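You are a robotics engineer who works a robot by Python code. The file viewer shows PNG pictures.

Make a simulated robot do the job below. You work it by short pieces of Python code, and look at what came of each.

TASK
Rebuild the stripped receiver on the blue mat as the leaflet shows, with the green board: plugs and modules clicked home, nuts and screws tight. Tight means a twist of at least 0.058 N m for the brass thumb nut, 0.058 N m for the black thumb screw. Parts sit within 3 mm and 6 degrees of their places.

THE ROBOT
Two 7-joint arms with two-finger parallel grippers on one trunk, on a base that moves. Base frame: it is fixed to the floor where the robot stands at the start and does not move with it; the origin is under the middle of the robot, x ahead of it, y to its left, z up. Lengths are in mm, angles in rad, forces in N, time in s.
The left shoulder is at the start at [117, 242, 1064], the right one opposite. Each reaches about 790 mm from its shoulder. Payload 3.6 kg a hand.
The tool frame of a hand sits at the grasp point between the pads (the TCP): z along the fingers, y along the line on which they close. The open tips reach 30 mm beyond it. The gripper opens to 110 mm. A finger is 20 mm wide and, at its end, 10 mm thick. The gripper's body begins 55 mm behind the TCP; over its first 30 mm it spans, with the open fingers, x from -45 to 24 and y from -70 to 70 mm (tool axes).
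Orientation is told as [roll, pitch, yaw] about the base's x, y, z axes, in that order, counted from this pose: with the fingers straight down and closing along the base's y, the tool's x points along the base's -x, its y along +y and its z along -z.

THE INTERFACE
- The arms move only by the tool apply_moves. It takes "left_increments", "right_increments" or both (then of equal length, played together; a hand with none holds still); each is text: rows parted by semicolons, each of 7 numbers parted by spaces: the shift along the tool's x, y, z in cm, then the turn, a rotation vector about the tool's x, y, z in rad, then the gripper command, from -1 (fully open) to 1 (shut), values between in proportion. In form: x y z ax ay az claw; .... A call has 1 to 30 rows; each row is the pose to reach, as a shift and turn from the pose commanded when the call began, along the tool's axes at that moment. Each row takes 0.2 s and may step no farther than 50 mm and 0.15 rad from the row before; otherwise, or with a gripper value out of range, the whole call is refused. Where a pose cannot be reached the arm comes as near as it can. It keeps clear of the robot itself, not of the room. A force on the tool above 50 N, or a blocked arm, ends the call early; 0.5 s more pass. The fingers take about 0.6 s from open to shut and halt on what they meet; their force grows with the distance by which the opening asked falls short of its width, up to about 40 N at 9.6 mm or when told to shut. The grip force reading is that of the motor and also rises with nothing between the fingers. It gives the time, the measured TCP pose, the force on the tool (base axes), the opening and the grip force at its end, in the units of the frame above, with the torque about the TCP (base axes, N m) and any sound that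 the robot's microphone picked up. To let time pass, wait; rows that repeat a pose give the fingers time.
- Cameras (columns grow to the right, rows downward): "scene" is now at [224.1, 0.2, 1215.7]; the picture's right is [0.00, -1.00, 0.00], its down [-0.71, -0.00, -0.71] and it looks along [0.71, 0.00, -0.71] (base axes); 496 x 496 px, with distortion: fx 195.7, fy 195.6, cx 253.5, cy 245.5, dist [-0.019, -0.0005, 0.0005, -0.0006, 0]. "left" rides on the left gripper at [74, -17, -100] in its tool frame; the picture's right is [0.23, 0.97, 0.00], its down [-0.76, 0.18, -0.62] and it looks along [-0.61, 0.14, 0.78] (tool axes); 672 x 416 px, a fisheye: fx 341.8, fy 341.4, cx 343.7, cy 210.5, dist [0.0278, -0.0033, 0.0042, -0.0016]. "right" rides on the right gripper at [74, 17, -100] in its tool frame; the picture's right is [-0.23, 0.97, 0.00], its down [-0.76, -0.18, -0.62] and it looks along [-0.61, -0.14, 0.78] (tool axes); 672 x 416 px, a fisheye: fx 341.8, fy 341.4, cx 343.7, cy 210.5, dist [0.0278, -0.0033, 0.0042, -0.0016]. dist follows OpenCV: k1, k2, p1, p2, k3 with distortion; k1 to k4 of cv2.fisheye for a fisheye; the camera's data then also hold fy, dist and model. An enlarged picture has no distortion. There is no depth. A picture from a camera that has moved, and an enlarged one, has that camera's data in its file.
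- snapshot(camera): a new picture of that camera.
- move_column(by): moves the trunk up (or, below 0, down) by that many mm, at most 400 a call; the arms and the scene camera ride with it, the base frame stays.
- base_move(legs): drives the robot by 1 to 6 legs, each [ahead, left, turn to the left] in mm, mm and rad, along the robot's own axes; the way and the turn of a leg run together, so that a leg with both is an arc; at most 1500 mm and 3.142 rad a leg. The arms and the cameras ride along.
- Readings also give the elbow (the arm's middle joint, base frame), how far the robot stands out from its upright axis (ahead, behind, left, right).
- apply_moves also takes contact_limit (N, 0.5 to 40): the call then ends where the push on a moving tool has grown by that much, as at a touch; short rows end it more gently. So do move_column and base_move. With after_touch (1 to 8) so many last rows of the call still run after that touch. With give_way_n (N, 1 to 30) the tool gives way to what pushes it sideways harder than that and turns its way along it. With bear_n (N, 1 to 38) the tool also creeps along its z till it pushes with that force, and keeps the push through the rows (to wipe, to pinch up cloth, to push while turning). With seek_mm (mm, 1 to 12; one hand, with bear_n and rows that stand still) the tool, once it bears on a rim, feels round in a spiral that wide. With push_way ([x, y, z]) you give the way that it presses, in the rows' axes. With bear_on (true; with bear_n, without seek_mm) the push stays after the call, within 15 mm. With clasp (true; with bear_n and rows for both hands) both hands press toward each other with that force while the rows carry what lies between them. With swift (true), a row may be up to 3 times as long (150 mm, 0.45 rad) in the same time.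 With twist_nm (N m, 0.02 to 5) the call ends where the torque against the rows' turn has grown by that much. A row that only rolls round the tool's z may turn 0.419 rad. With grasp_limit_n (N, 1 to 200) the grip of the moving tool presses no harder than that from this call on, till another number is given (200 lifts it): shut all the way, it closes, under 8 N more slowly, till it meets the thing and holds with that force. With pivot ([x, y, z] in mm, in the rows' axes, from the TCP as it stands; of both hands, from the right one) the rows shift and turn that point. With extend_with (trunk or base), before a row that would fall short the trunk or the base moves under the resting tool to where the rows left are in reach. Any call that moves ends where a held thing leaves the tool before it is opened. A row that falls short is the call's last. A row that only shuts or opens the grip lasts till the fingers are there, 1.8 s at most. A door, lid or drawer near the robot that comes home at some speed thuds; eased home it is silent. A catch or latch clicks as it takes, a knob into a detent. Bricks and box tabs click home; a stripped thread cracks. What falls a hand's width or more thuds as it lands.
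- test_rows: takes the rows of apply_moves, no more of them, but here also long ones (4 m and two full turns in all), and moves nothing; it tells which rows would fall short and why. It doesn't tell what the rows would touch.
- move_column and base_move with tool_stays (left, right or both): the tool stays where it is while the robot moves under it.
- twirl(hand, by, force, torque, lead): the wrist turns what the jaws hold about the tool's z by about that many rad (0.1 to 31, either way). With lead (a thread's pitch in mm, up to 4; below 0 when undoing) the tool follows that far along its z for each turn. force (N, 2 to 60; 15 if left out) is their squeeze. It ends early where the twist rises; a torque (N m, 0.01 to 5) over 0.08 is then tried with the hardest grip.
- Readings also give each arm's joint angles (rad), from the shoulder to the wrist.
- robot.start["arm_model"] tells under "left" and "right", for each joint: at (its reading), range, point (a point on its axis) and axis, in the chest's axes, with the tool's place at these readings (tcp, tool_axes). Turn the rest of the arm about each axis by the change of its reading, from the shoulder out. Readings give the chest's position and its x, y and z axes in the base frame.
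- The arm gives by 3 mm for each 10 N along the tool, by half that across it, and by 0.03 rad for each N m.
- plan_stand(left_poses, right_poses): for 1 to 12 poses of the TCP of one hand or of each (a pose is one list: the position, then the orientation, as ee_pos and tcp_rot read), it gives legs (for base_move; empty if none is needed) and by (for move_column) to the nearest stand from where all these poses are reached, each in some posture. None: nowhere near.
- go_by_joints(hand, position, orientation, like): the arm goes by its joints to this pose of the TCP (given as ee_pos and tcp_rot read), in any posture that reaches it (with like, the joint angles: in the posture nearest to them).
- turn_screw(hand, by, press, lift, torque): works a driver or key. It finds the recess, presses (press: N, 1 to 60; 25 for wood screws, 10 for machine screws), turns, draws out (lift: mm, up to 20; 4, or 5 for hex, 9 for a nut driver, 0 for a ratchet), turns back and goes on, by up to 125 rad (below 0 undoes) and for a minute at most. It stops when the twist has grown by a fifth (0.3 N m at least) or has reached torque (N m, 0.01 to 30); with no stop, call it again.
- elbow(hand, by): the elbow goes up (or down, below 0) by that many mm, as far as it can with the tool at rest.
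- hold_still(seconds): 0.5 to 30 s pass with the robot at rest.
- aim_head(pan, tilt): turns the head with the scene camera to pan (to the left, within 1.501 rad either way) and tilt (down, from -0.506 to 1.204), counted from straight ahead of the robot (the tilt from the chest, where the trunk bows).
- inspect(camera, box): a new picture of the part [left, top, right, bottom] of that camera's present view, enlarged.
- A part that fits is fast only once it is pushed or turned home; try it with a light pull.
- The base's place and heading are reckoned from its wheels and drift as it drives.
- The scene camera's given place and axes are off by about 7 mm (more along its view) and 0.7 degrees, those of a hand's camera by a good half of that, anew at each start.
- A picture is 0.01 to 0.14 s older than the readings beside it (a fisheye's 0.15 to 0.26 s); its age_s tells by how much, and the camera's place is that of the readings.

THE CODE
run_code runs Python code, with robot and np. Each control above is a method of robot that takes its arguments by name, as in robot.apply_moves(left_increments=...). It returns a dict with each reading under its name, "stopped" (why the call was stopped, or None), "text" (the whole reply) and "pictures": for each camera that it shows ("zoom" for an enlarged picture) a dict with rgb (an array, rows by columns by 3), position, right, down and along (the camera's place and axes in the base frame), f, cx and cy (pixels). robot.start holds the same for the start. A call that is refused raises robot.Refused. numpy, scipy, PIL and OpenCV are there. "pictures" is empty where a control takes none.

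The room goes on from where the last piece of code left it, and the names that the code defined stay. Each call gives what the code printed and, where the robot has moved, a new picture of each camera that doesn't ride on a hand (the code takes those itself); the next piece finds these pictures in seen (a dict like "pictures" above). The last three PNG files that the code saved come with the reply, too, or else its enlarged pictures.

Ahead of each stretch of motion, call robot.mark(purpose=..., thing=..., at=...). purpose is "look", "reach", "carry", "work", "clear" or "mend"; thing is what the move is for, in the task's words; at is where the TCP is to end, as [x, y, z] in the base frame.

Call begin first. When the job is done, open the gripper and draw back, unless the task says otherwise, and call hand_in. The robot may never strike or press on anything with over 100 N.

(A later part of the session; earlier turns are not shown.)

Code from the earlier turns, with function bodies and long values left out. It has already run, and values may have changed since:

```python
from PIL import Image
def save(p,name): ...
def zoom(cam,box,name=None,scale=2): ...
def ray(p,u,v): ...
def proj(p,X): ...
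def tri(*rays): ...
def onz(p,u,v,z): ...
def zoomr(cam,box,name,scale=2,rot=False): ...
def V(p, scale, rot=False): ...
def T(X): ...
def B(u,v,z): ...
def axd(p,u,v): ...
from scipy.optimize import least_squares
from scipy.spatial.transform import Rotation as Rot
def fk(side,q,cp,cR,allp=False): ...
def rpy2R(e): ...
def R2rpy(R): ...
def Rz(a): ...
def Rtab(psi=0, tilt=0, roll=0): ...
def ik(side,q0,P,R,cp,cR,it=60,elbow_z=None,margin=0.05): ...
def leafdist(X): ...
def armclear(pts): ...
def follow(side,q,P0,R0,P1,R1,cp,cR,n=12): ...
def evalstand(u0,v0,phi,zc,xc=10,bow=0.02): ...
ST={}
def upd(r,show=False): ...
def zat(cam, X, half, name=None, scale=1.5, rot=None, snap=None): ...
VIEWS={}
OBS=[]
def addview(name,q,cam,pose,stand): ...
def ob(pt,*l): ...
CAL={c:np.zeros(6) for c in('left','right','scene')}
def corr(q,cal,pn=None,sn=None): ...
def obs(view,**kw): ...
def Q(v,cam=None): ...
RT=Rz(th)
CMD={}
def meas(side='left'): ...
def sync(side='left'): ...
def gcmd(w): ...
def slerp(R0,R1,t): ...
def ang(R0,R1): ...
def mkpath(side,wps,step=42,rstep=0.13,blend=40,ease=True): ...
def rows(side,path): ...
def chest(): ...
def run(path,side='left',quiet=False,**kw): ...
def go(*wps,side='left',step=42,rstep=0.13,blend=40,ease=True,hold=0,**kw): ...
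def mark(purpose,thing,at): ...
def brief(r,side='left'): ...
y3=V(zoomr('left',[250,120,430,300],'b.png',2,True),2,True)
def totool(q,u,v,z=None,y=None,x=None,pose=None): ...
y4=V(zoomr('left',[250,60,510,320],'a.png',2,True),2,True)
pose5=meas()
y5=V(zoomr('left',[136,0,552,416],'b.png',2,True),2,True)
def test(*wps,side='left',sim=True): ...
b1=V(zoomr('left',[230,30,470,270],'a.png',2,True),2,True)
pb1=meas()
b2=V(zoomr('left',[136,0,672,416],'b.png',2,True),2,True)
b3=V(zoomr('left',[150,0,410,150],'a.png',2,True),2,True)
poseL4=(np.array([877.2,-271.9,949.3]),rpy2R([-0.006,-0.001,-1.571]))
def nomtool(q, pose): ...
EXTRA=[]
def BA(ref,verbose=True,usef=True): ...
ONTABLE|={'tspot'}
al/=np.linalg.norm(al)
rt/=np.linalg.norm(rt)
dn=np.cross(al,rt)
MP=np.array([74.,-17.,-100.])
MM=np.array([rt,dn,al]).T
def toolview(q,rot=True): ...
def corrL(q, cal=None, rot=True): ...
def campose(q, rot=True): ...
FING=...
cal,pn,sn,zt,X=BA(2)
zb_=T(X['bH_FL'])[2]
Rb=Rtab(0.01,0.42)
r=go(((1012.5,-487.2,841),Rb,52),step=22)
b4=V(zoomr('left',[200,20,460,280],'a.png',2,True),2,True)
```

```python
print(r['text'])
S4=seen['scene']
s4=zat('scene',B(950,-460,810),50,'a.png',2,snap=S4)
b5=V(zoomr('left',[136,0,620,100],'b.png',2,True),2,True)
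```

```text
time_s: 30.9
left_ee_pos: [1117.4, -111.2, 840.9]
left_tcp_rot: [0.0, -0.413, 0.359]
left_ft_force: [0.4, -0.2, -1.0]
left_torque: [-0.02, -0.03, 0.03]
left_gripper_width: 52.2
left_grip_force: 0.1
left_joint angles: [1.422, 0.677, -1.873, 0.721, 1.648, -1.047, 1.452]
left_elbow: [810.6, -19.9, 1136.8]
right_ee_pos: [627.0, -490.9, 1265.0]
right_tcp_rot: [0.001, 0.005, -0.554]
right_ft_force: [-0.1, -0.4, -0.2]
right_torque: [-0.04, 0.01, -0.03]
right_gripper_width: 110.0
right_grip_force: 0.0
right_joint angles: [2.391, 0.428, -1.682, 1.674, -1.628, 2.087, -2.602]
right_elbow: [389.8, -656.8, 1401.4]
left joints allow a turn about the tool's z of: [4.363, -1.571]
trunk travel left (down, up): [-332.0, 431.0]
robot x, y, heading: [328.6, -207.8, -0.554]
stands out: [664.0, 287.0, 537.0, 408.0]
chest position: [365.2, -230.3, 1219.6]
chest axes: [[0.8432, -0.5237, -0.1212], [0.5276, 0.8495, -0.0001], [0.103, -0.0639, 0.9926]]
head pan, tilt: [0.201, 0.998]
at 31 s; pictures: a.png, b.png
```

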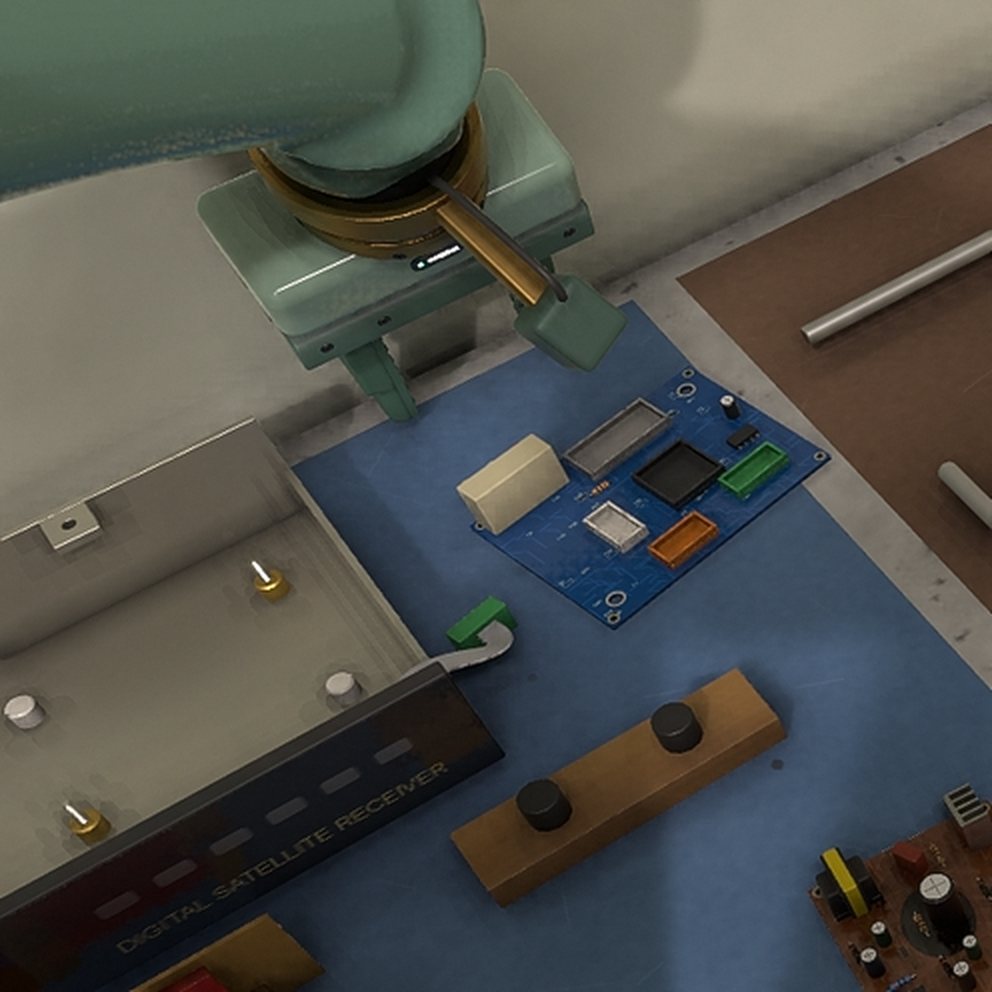

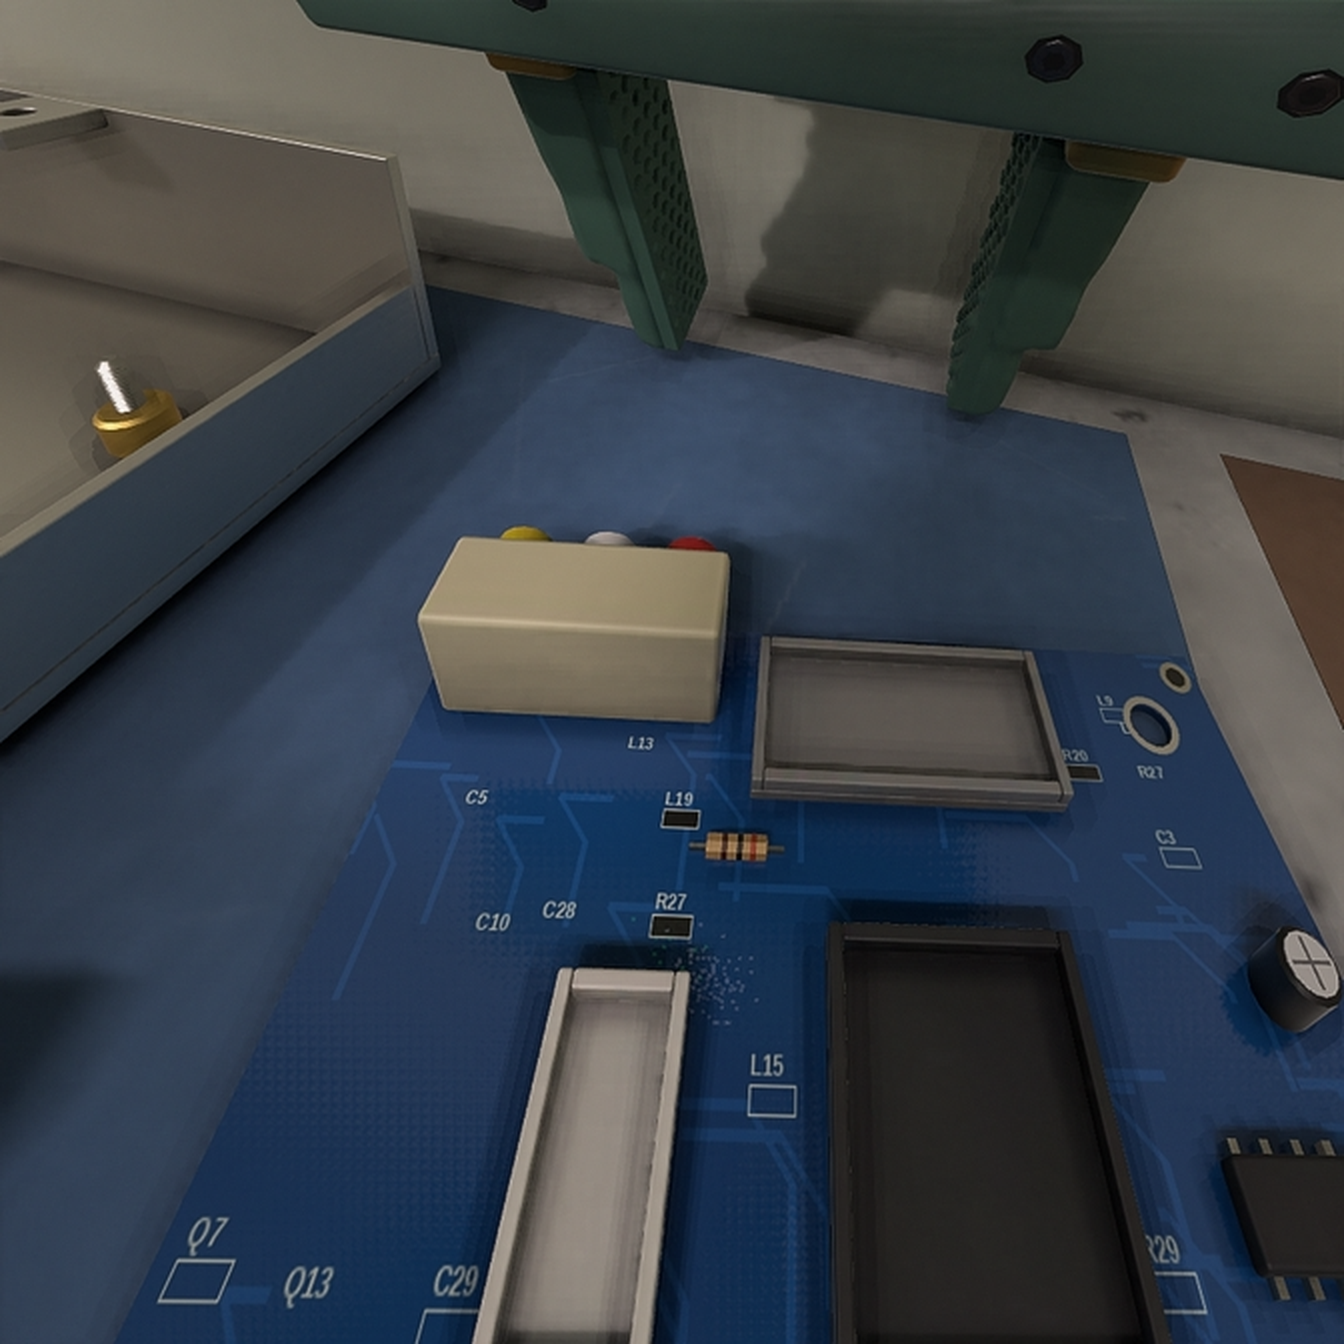

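```python
q5=corr(b5,CAL['left']); qs=corr(s4,CAL['scene'],pn['S3'])
zb_=802.0
A=[T(onz(q5,a,b,zb_)) for a,b in ((443,710),(714,722),(1151,725),(1175,678),(737,847))]; print(A)
print([T(onz(q5,a,b,zb_+19.3)) for a,b in ((460,537),(730,551),(418,618),(724,634))])
print([T(onz(qs,a,b,zb_)) for a,b in ((616,598),(686,389),(820,456),(613,618))])
print('tspot',T(onz(q5,1129,416,800.5)),T(X['tspot']))
print('green plug',[T(onz(qs,a,b,812)) for a,b in ((446,627),(497,598),(505,610))])
d=A[1]-A[0]; print('yaw',np.arctan2(d[0],-d[1]))
d=A[2]-A[0]; d0=T(X['bH_BR'])-np.array([1014.9,-469.7,802]); print('yaw2',np.arctan2(d[0],-d[1])-np.arctan2(d0[0],-d0[1])+0.01,np.hypot(*d[:2]),np.hypot(*d0[:2]))
```

```text
[array([ 941.3, -453.9,  802. ]), array([ 949.3, -488.8,  802. ]), array([ 965.1, -548.6,  802. ]), array([ 973.3, -553.8,  802. ]), array([ 937.3, -496. ,  802. ])]
[array([ 952.6, -451.2,  821.3]), array([ 960.9, -486.5,  821.3]), array([ 941.6, -453.9,  821.3]), array([ 949.7, -489.5,  821.3])]
[array([ 884. , -474.6,  802. ]), array([ 966.5, -548.6,  802. ]), array([ 898.1, -570.8,  802. ]), array([ 875.9, -469.2,  802. ])]
tspot [1037.2 -559.7  800.5] [1037.4 -559.6  801.4]
green plug [array([ 901.9, -419.7,  812. ]), array([ 902.6, -440. ,  812. ]), array([ 895.4, -439.7,  812. ])]
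yaw 0.2246291768364223
yaw2 0.21983327874053205 97.65839544793138 97.03131720937759
at 31 s; pictures: none, as the robot has not moved
```

```python
Rb=Rtab(0.222,0.2)
mark('reach','blue board',(945.1,-471.4,841))
r=go(((1003,-485,864),),((945.1,-471.4,868),Rb,54),((945.1,-471.4,841),),step=25,blend=15)
b6=V(zoomr('left',[150,0,500,200],'a.png',2,True),2,True)
print(campose(b6)[0])
```

```text
t 32.5 stop: None | P [944.5, -472.1, 840.2] rpy [-0.001, -0.199, 0.218] F [0.2, -0.2, -0.5] M [0.02, -0.06, 0.0] w 53.3 gf 0.1
   q [1.49, 0.81, -1.91, 1.03, 1.82, -1.23, 1.79] elbow [ 767. -264. 1159.] cmd [ 945.1 -471.4  841. ]
[ 943.6 -472.   840.3]
at 32 s; pictures: scene, a.png
```

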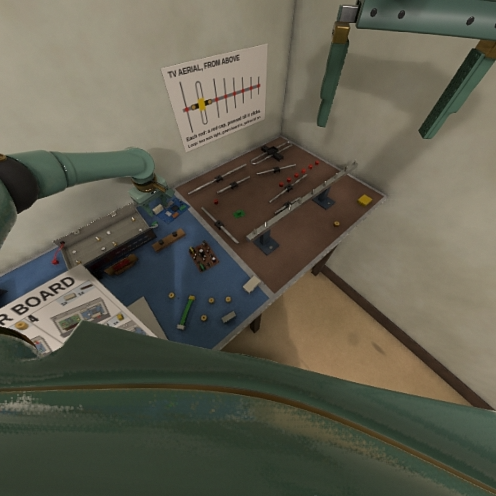

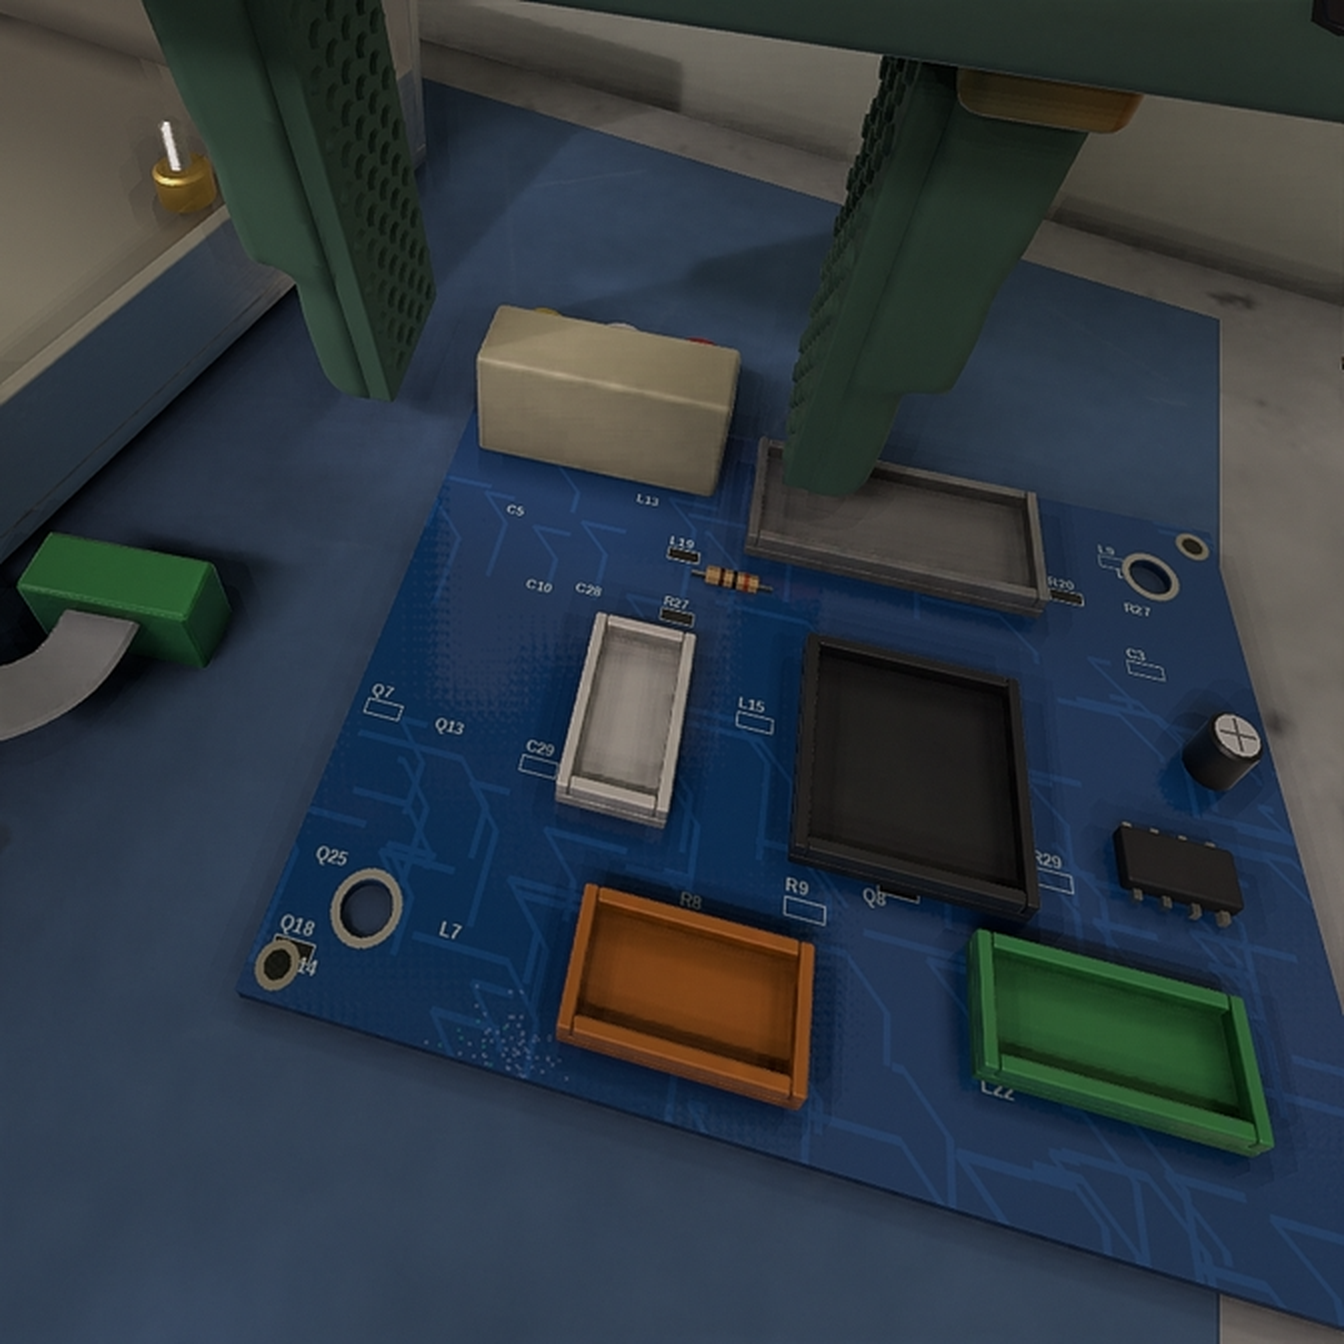

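```python
r=go((None,None,0),grasp_limit_n=40,ease=False,hold=1)
b7=V(zoomr('left',[150,0,500,200],'a.png',2,True),2,True); pb7=campose(b7)
```

```text
t 33.4 stop: None | P [944.5, -472.1, 840.3] rpy [-0.001, -0.199, 0.218] F [0.6, -0.1, 0.5] M [-0.01, -0.03, 0.01] w 34.9 gf 39.9
   q [1.49, 0.81, -1.91, 1.03, 1.82, -1.24, 1.79] elbow [ 767. -264. 1159.] cmd [ 945.1 -471.4  841. ]
at 33 s; pictures: scene, a.png
```

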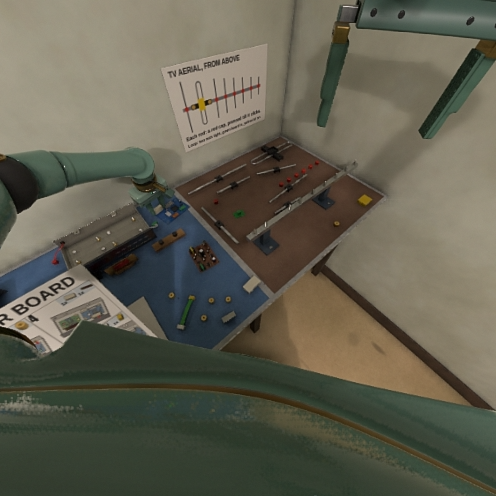

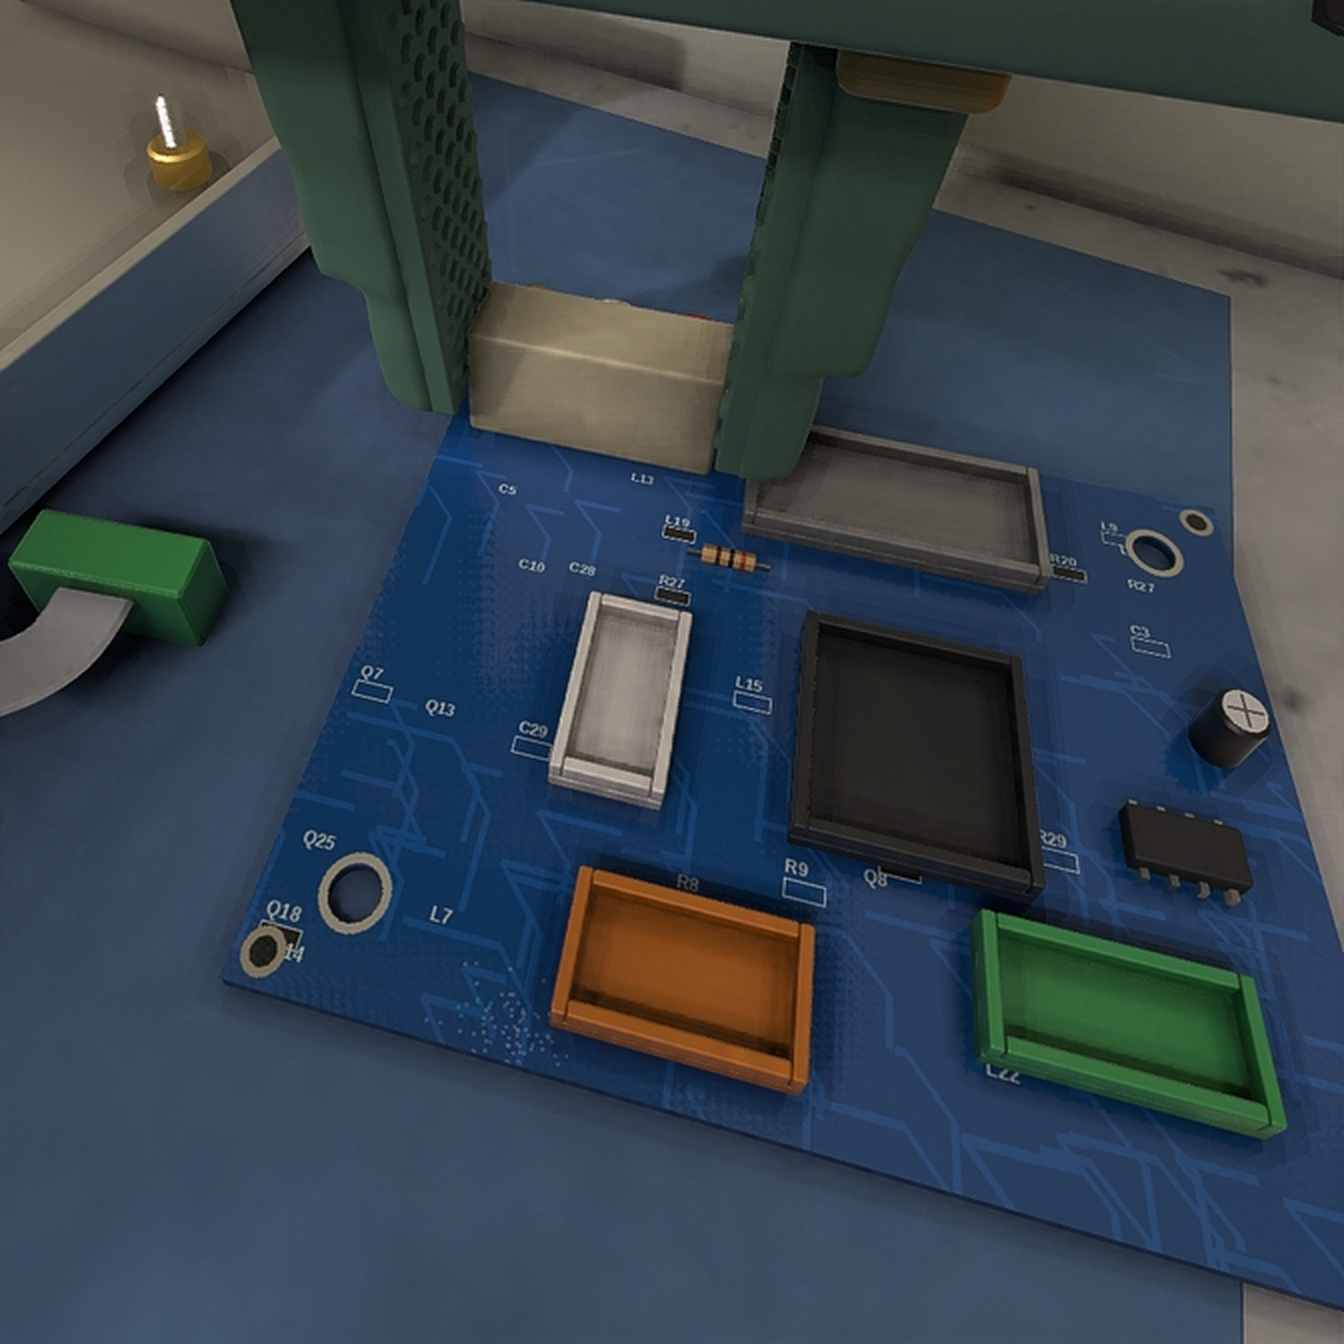

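```python
print('b1 vs b3',T(onz(Q('b1'),860,1044,803)),T(onz(Q('b3'),440,597,803)))
print('y1 vs y2',T(onz(Q('y1'),447,1015,814)),T(onz(Q('y2'),885,630,814)))
print('b6 vs b7 mat corner',T(onz(corr(b6,CAL['left']),1220,320,801)),T(onz(corr(b7,CAL['left']),1230,296,801)),T(onz(q5,1127,433,801)))
print('b6 vs b7 tspot',T(onz(corr(b6,CAL['left']),1232,298,801)),T(onz(corr(b7,CAL['left']),1243,275,801)),T(onz(q5,1129,416,801)))
print(b6['position'],b7['position'],b6['age_s'],b7['age_s'])
b8=V(zoomr('left',[150,0,500,200],'a.png',2,True),2,True)
print(b8['position'],b8['age_s'],np.abs(b8['rgb'].astype(float)-b7['rgb']).mean(),np.abs(b6['rgb'].astype(float)-b7['rgb']).mean())
import os; os.remove('a.png')
```

```text
b1 vs b3 [1001.6 -509.6  803. ] [1001.7 -509.5  803. ]
y1 vs y2 [ 934.5 -246.2  814. ] [ 935.1 -246.5  814. ]
b6 vs b7 mat corner [1021.  -557.3  801. ] [1028.8 -558.9  801. ] [1030.2 -557.8  801. ]
b6 vs b7 tspot [1028.3 -559.2  801. ] [1036.3 -561.1  801. ] [1036.5 -559.5  801. ]
[ 979.8 -183.9  923.8] [ 979.8 -183.8  923.9] 0.223 0.243
[ 979.8 -183.8  923.9] 0.243 1.341634483654573 16.111612309854497
at 33 s; pictures: 100_zoom.png
```

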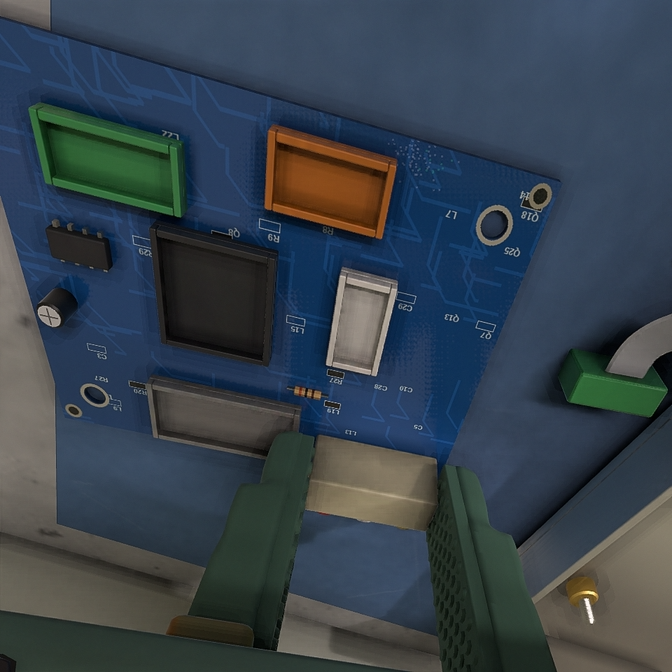

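```python
import time
def look(box,name='a.png',scale=2,settle=True):
    if settle: time.sleep(0.5)
    z=robot.inspect(camera='left',box=[int(round(b)) for b in box])['pictures']['zoom']
    im=Image.fromarray(np.asarray(z['rgb']).astype(np.uint8)).rotate(180)
    im=im.resize((int(im.width*scale),int(im.height*scale)),Image.LANCZOS)
    if name: im.save(name)
    raw=V(z,scale,True); q=corr(raw,CAL['left'])
    # the view in table axes
    for k in('position','right','down','along'): q[k]=RT.T@q[k]
    q['raw']=raw; q['pose']=campose(raw); q['img']=np.asarray(im); q['tool']=corr(toolview(raw),CAL['left']); q['meas']=meas(); q['cmd']=CMD['left']; q['w']=ST['left_gripper_width']
    return q
def tabview(raw,cam,p=None):
    q=corr(raw,CAL[cam],p)
    for k in('position','right','down','along'): q[k]=RT.T@q[k]
    if cam=='left': q['pose']=campose(raw); q['tool']=corr(toolview(raw),CAL['left'])
    return q
def fitpose(obs_,model,x0,zs=1.5,tilt=0,verbose=True,px=1.5):
    # obs_: list of (view,{name:(u,v)}); x0=(u,v,z,yaw)
    def pose(x): return x[:3],Rz(x[3])@Rot.from_rotvec([x[4],x[5],0]).as_matrix()
    def f(x):
        P,R=pose(x); o=[]
        for q,d in obs_:
            for k,uv in d.items(): o+=list((proj(q,P+R@np.array(model[k],float))-uv)/px)
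        return np.r_[o,(x[2]-x0[2])/zs,x[4:]/max(tilt,1e-5)]
    s=least_squares(f,np.r_[x0,0,0],x_scale=[1,1,1,.01,.01,.01])
    if verbose: print('fit',s.x[:3].round(2),'yaw %.4f'%s.x[3],'tilt',[round(float(a),4) for a in s.x[4:]],'res',(s.fun[:-3]*px).round(1))
    return pose(s.x)
CH={'sFL':(-26,103,23.3),'padFL':(-26,25,13.5),'padBL':(26,103,13.5),'sBL':(26,25,23.3),'sFR':(-32,-11,23.3),'padFR':(-32,-101,13.5),'padBR':(32,-11,13.5),'sBR':(32,-101,23.3),'tabL':(57,60,52.2),'tabR':(57,-60,52.2)}
cP,cR_=fitpose([(tabview(b2,'left',pn['L6']),{'tabL':(177,643),'tabR':(462,705),'padBR':(303,812),'padFR':(296,1117),'sBR':(531,851),'sBL':(178,780)})],CH,(931,-279,800.5,0))
q7=tabview(b7,'left')
BB={'hFL':(-32,45,0),'hBR':(32,-45,0)}
d0=T(X['bH_FL']); 
for k,n in(('bS_FL','sFL'),('bS_BR','sBR'),('bS_FR','sFR')):
    print(k,Rz(-0.0085)@(T(X[k])-(T(X['bH_FL'])+T(X['bH_BR']))/2))
BB.update(sFL=(-39,52,0),sBR=(39,-52,0),sFR=(-39,-52,0),sBL=(39,52,0))
bP,bR=fitpose([(q7,{'hFL':(355,892),'hBR':(1154,553),'sFL':(262,951),'sBR':(1196,523)})],BB,(925,-510,802,0.22))
P,R=q7['pose']; held=(R.T@(bP-P),R.T@bR); print(held)
def toolfor(held,oP,oR):
    R=oR@held[1].T; return oP-R@held[0],R
tP,tR=toolfor(held,cP+cR_@[0,-56,13.5+1.6],cR_); print(tP,R2rpy(tR))
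```

```text
fit [ 931.7 -279.9  800.5] yaw 0.0027 tilt [-0.0, -0.0] res [-0.3 -0.   1.6 -0.3 -0.3  1.3 -1.1 -1.5  1.   1.3 -0.4 -0.1]
bS_FL [-39.3  52.    1. ]
bS_BR [ 39.2 -52.1  -0.6]
bS_FR [-38.8 -52.   -0.6]
fit [ 922.7 -511.9  801.9] yaw 0.2246 tilt [0.0, 0.0] res [ 0.5  0.1 -0.3  0.7 -0.4 -0.1  0.2 -0.7]
(array([ 36.1, -34.4,  32. ]), array([[-1. ,  0. , -0.2],
       [ 0. ,  1. ,  0. ],
       [ 0.2, -0. , -1. ]]))
[ 961.1 -301.6  854.1] [ 0.  -0.2 -0. ]
at 33 s; pictures: none, as the robot has not moved
```

```python
mark('carry','blue board',tP)
r=go(((943,-471,912),),(tP+[-4,0,58],tR),(tP+[0,0,15],),step=36,blend=25)
c1=look([150,0,500,200],'a.png')
c2=look([300,0,672,260],'b.png',settle=False)
print(c1['pose'][0])
```

```text
t 35.7 stop: None | P [961.1, -300.3, 868.6] rpy [0.002, -0.199, 0.003] F [-0.3, 0.0, -1.0] M [0.04, -0.0, 0.0] w 34.9 gf 39.1
   q [1.52, 1.32, -1.91, 1.41, 1.72, -1.14, 1.41] elbow [ 757. -104. 1193.] cmd [ 961.1 -301.6  869.1]
[ 960.4 -301.   867.7]
at 36 s; pictures: scene, a.png, b.png
```

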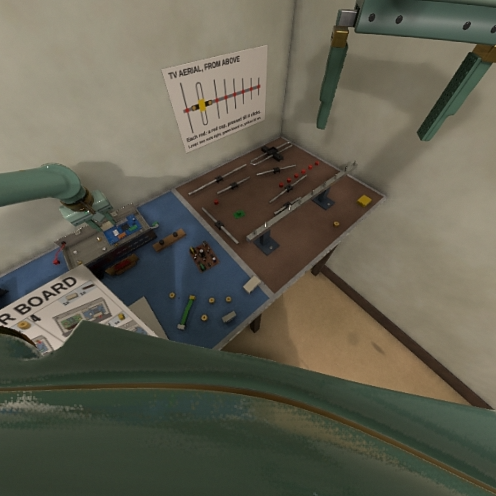

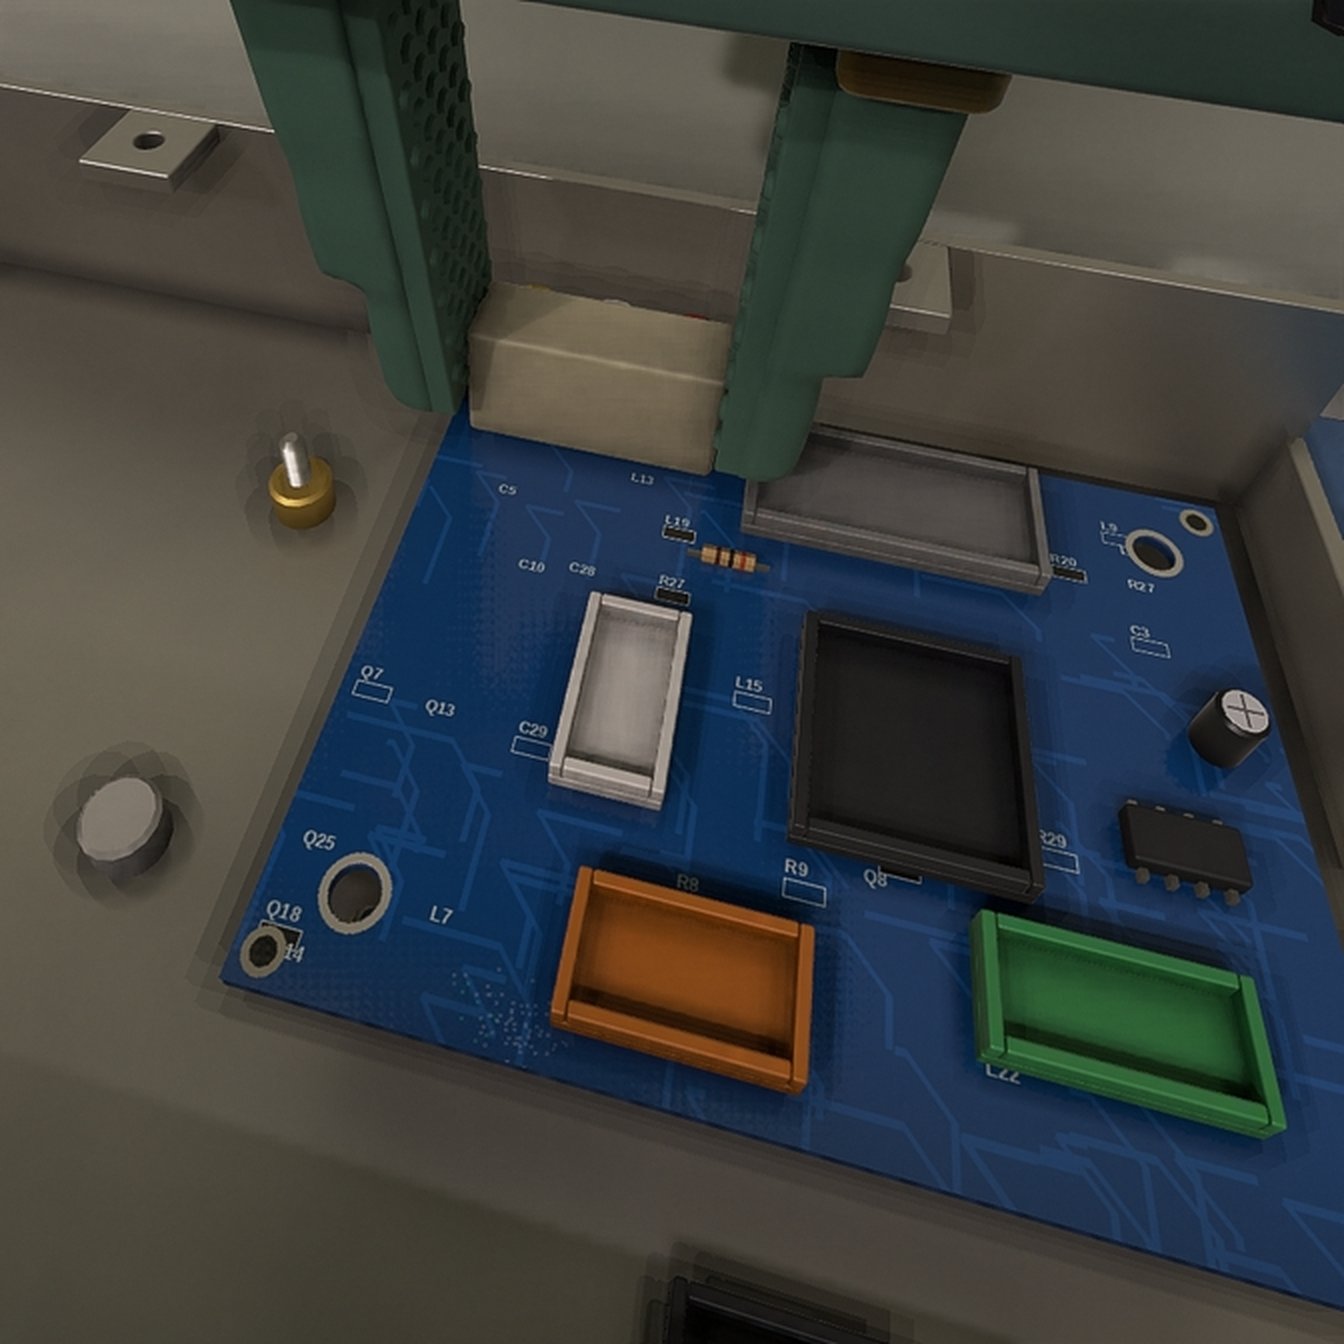

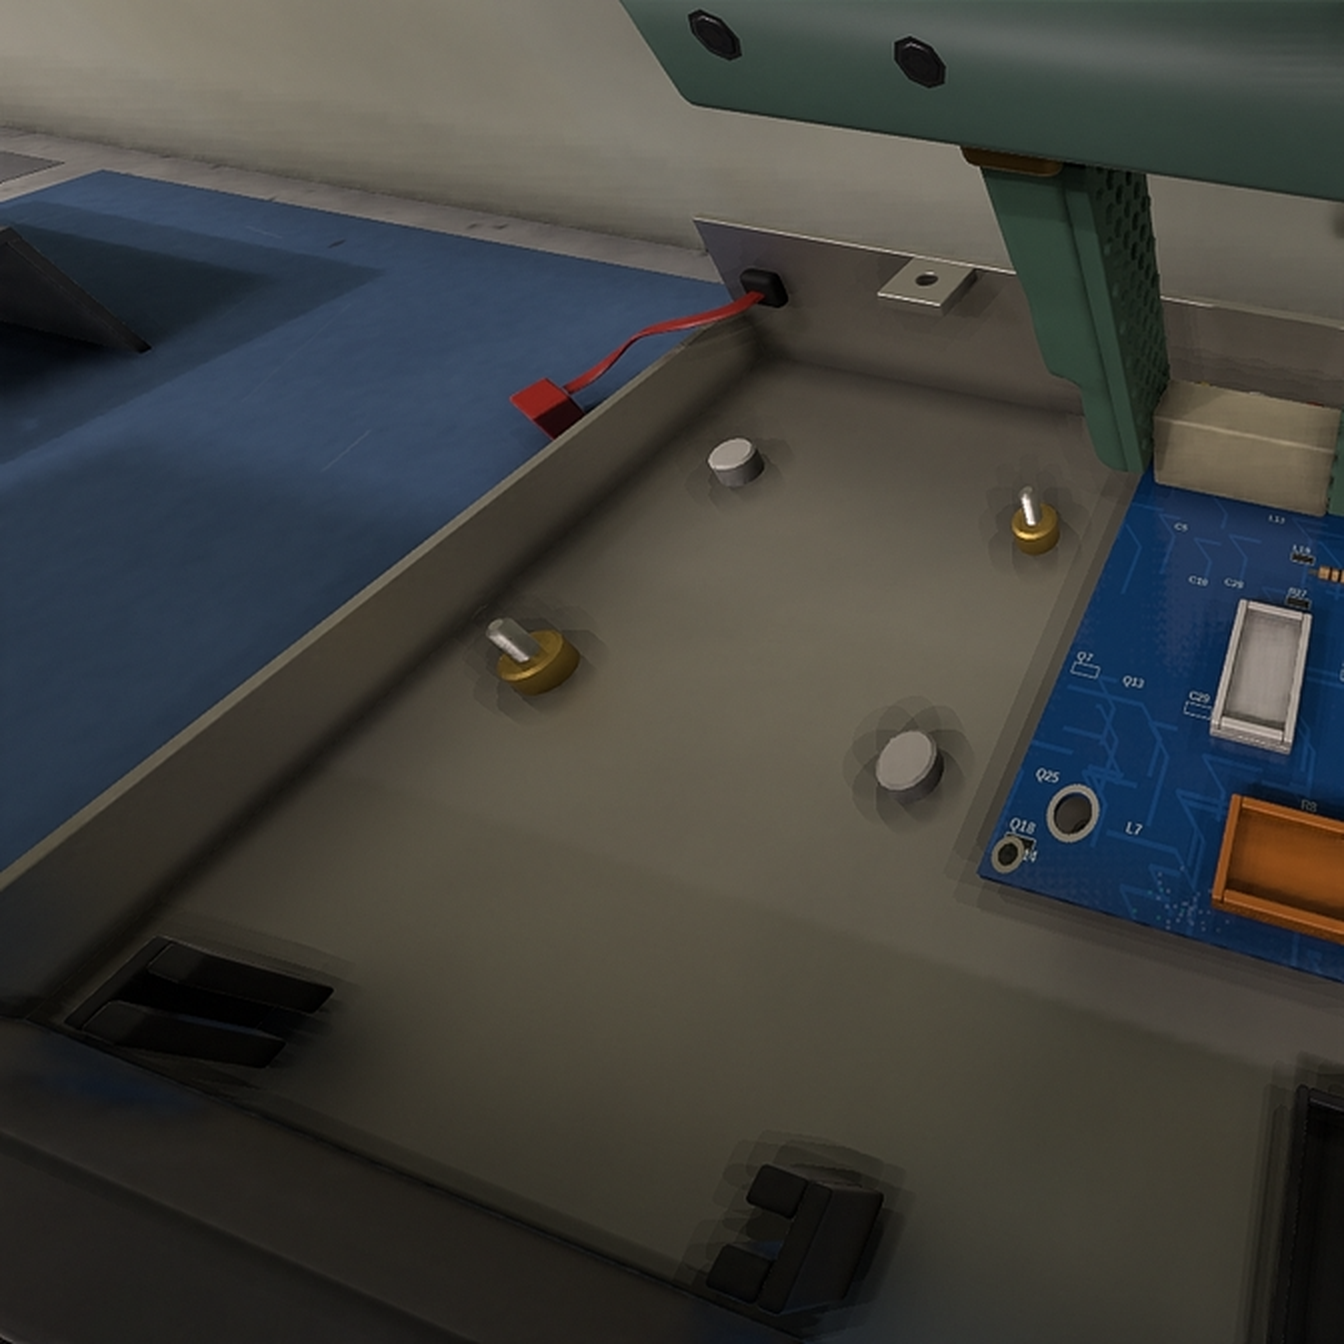

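```python
cP,cR_=fitpose([(c1,{'tabL':(149,141),'padFL':(120,819),'sBL':(289,439)}),(c2,{'tabL':(927,279),'padFL':(906,760),'padBL':(731,454),'sBL':(1026,492),'sFL':(495,626)})],CH,(931.7,-279.9,800.5,0))
P,R=c1['pose']
bPn,bRn=P+R@held[0],R@held[1]
for h,s in(('hFL','sFR'),('hBR','sBR')):
    a=bPn+bRn@np.array(BB[h]); b=cP+cR_@np.array(CH[s]); print(h,a,b,b-a,proj(c1,b))
c3=look([330,0,672,10],'a.png',settle=False)
```

```text
fit [ 930.7 -280.6  798.4] yaw 0.0059 tilt [-0.0, 0.0] res [-0.7 -1.3 -0.9 -1.2  2.1  2.6 -1.  -0.6 -0.6 -0.7 -0.8 -0.7  1.4  0.5  0.5  1.1]
hFL [ 899.1 -290.7  829.1] [ 898.7 -291.8  821.7] [-0.3 -1.2 -7.4] [371.4 923.4]
hBR [ 963.8 -380.1  829.1] [ 963.3 -381.5  821.7] [-0.5 -1.3 -7.4] [1143.5  588.9]
at 36 s; pictures: a.png
```

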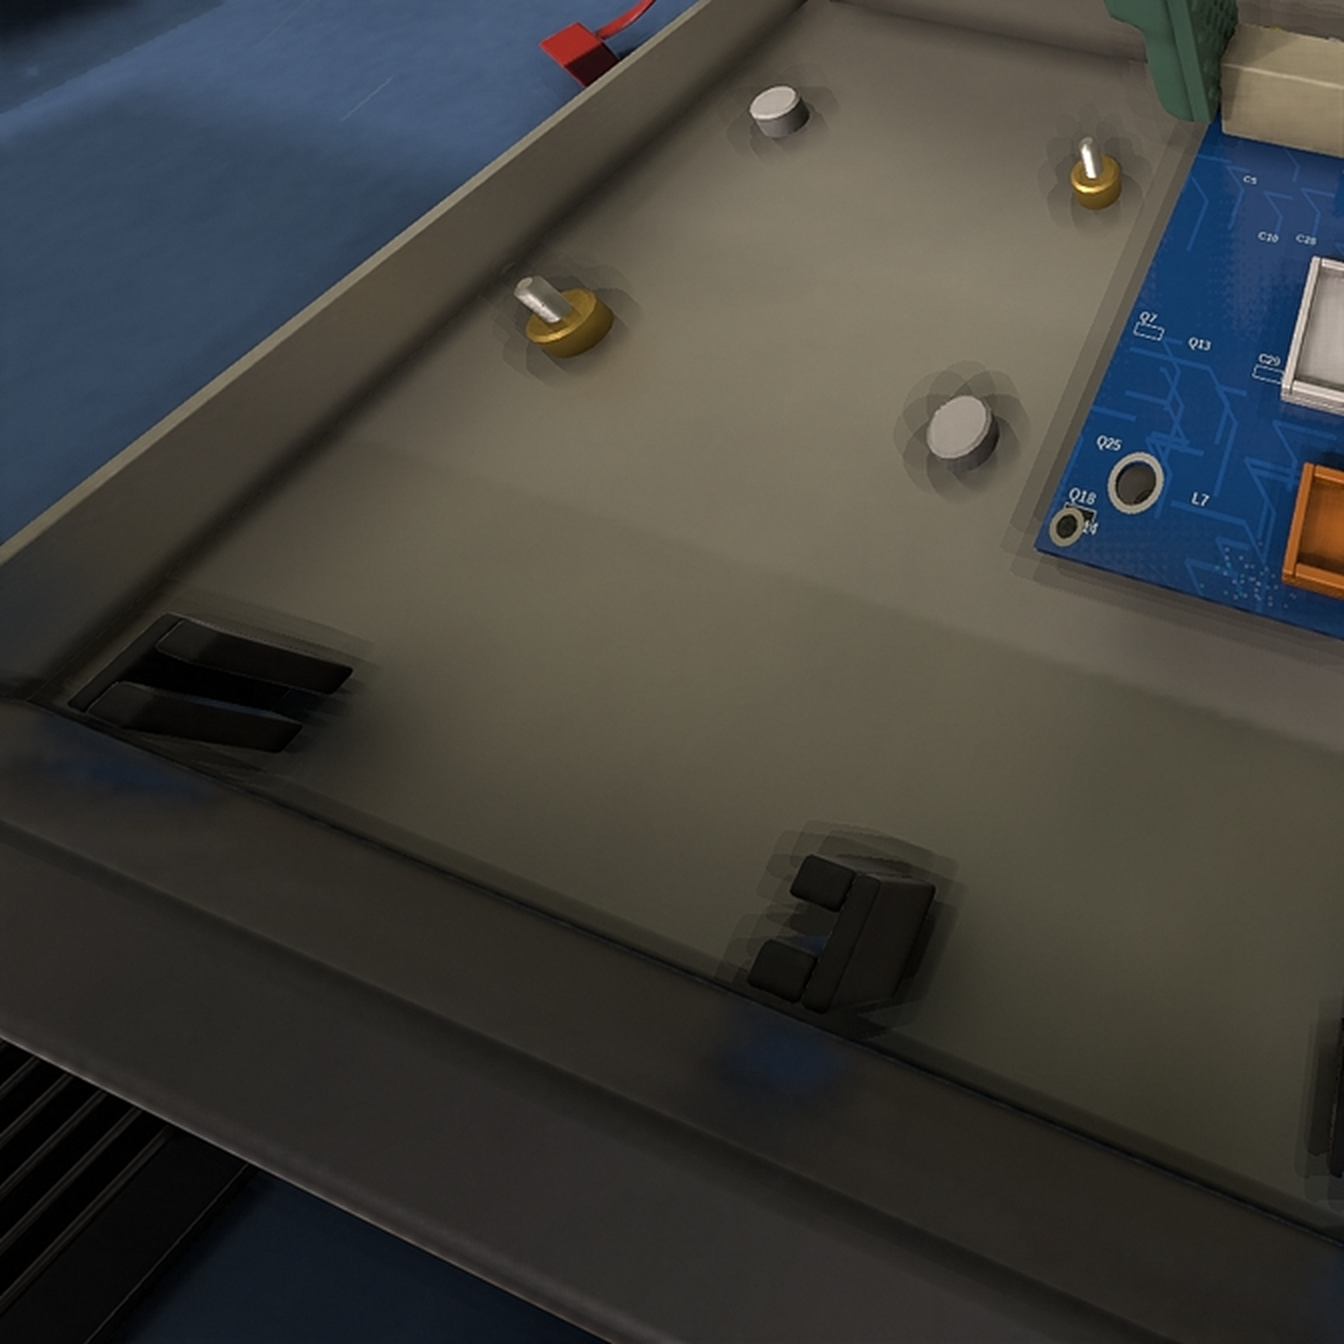

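```python
def rel(d): return CMD['left'][0]+np.array(d,float)
r=go((rel([-0.4,-1.2,-3]),),(rel([-0.4,-1.2,-19]),),step=3,contact_limit=4,blend=1)
c4=look([150,0,500,200],'a.png')
```

```text
t 37.7 stop: stopped in row 8 (left hand): the force on the tool changed by as much as was asked; the commanded pose now lies on the row's line, as far along as the tool got | P [960.7, -302.5, 854.4] rpy [0.006, -0.198, -0.003] F [-0.1, 0.4, -0.1] M [0.02, 0.0, -0.02] w 34.9 gf 39.6
   q [1.49, 1.29, -1.91, 1.38, 1.71, -1.1, 1.4] elbow [ 760. -113. 1186.] cmd [ 960.7 -302.5  854.4]
   > stopped in row 8 (left hand): the force on the tool changed by as much as was asked; the commanded pose now lies on the row's line, as far along as the tool got
at 38 s; pictures: scene, a.png
```

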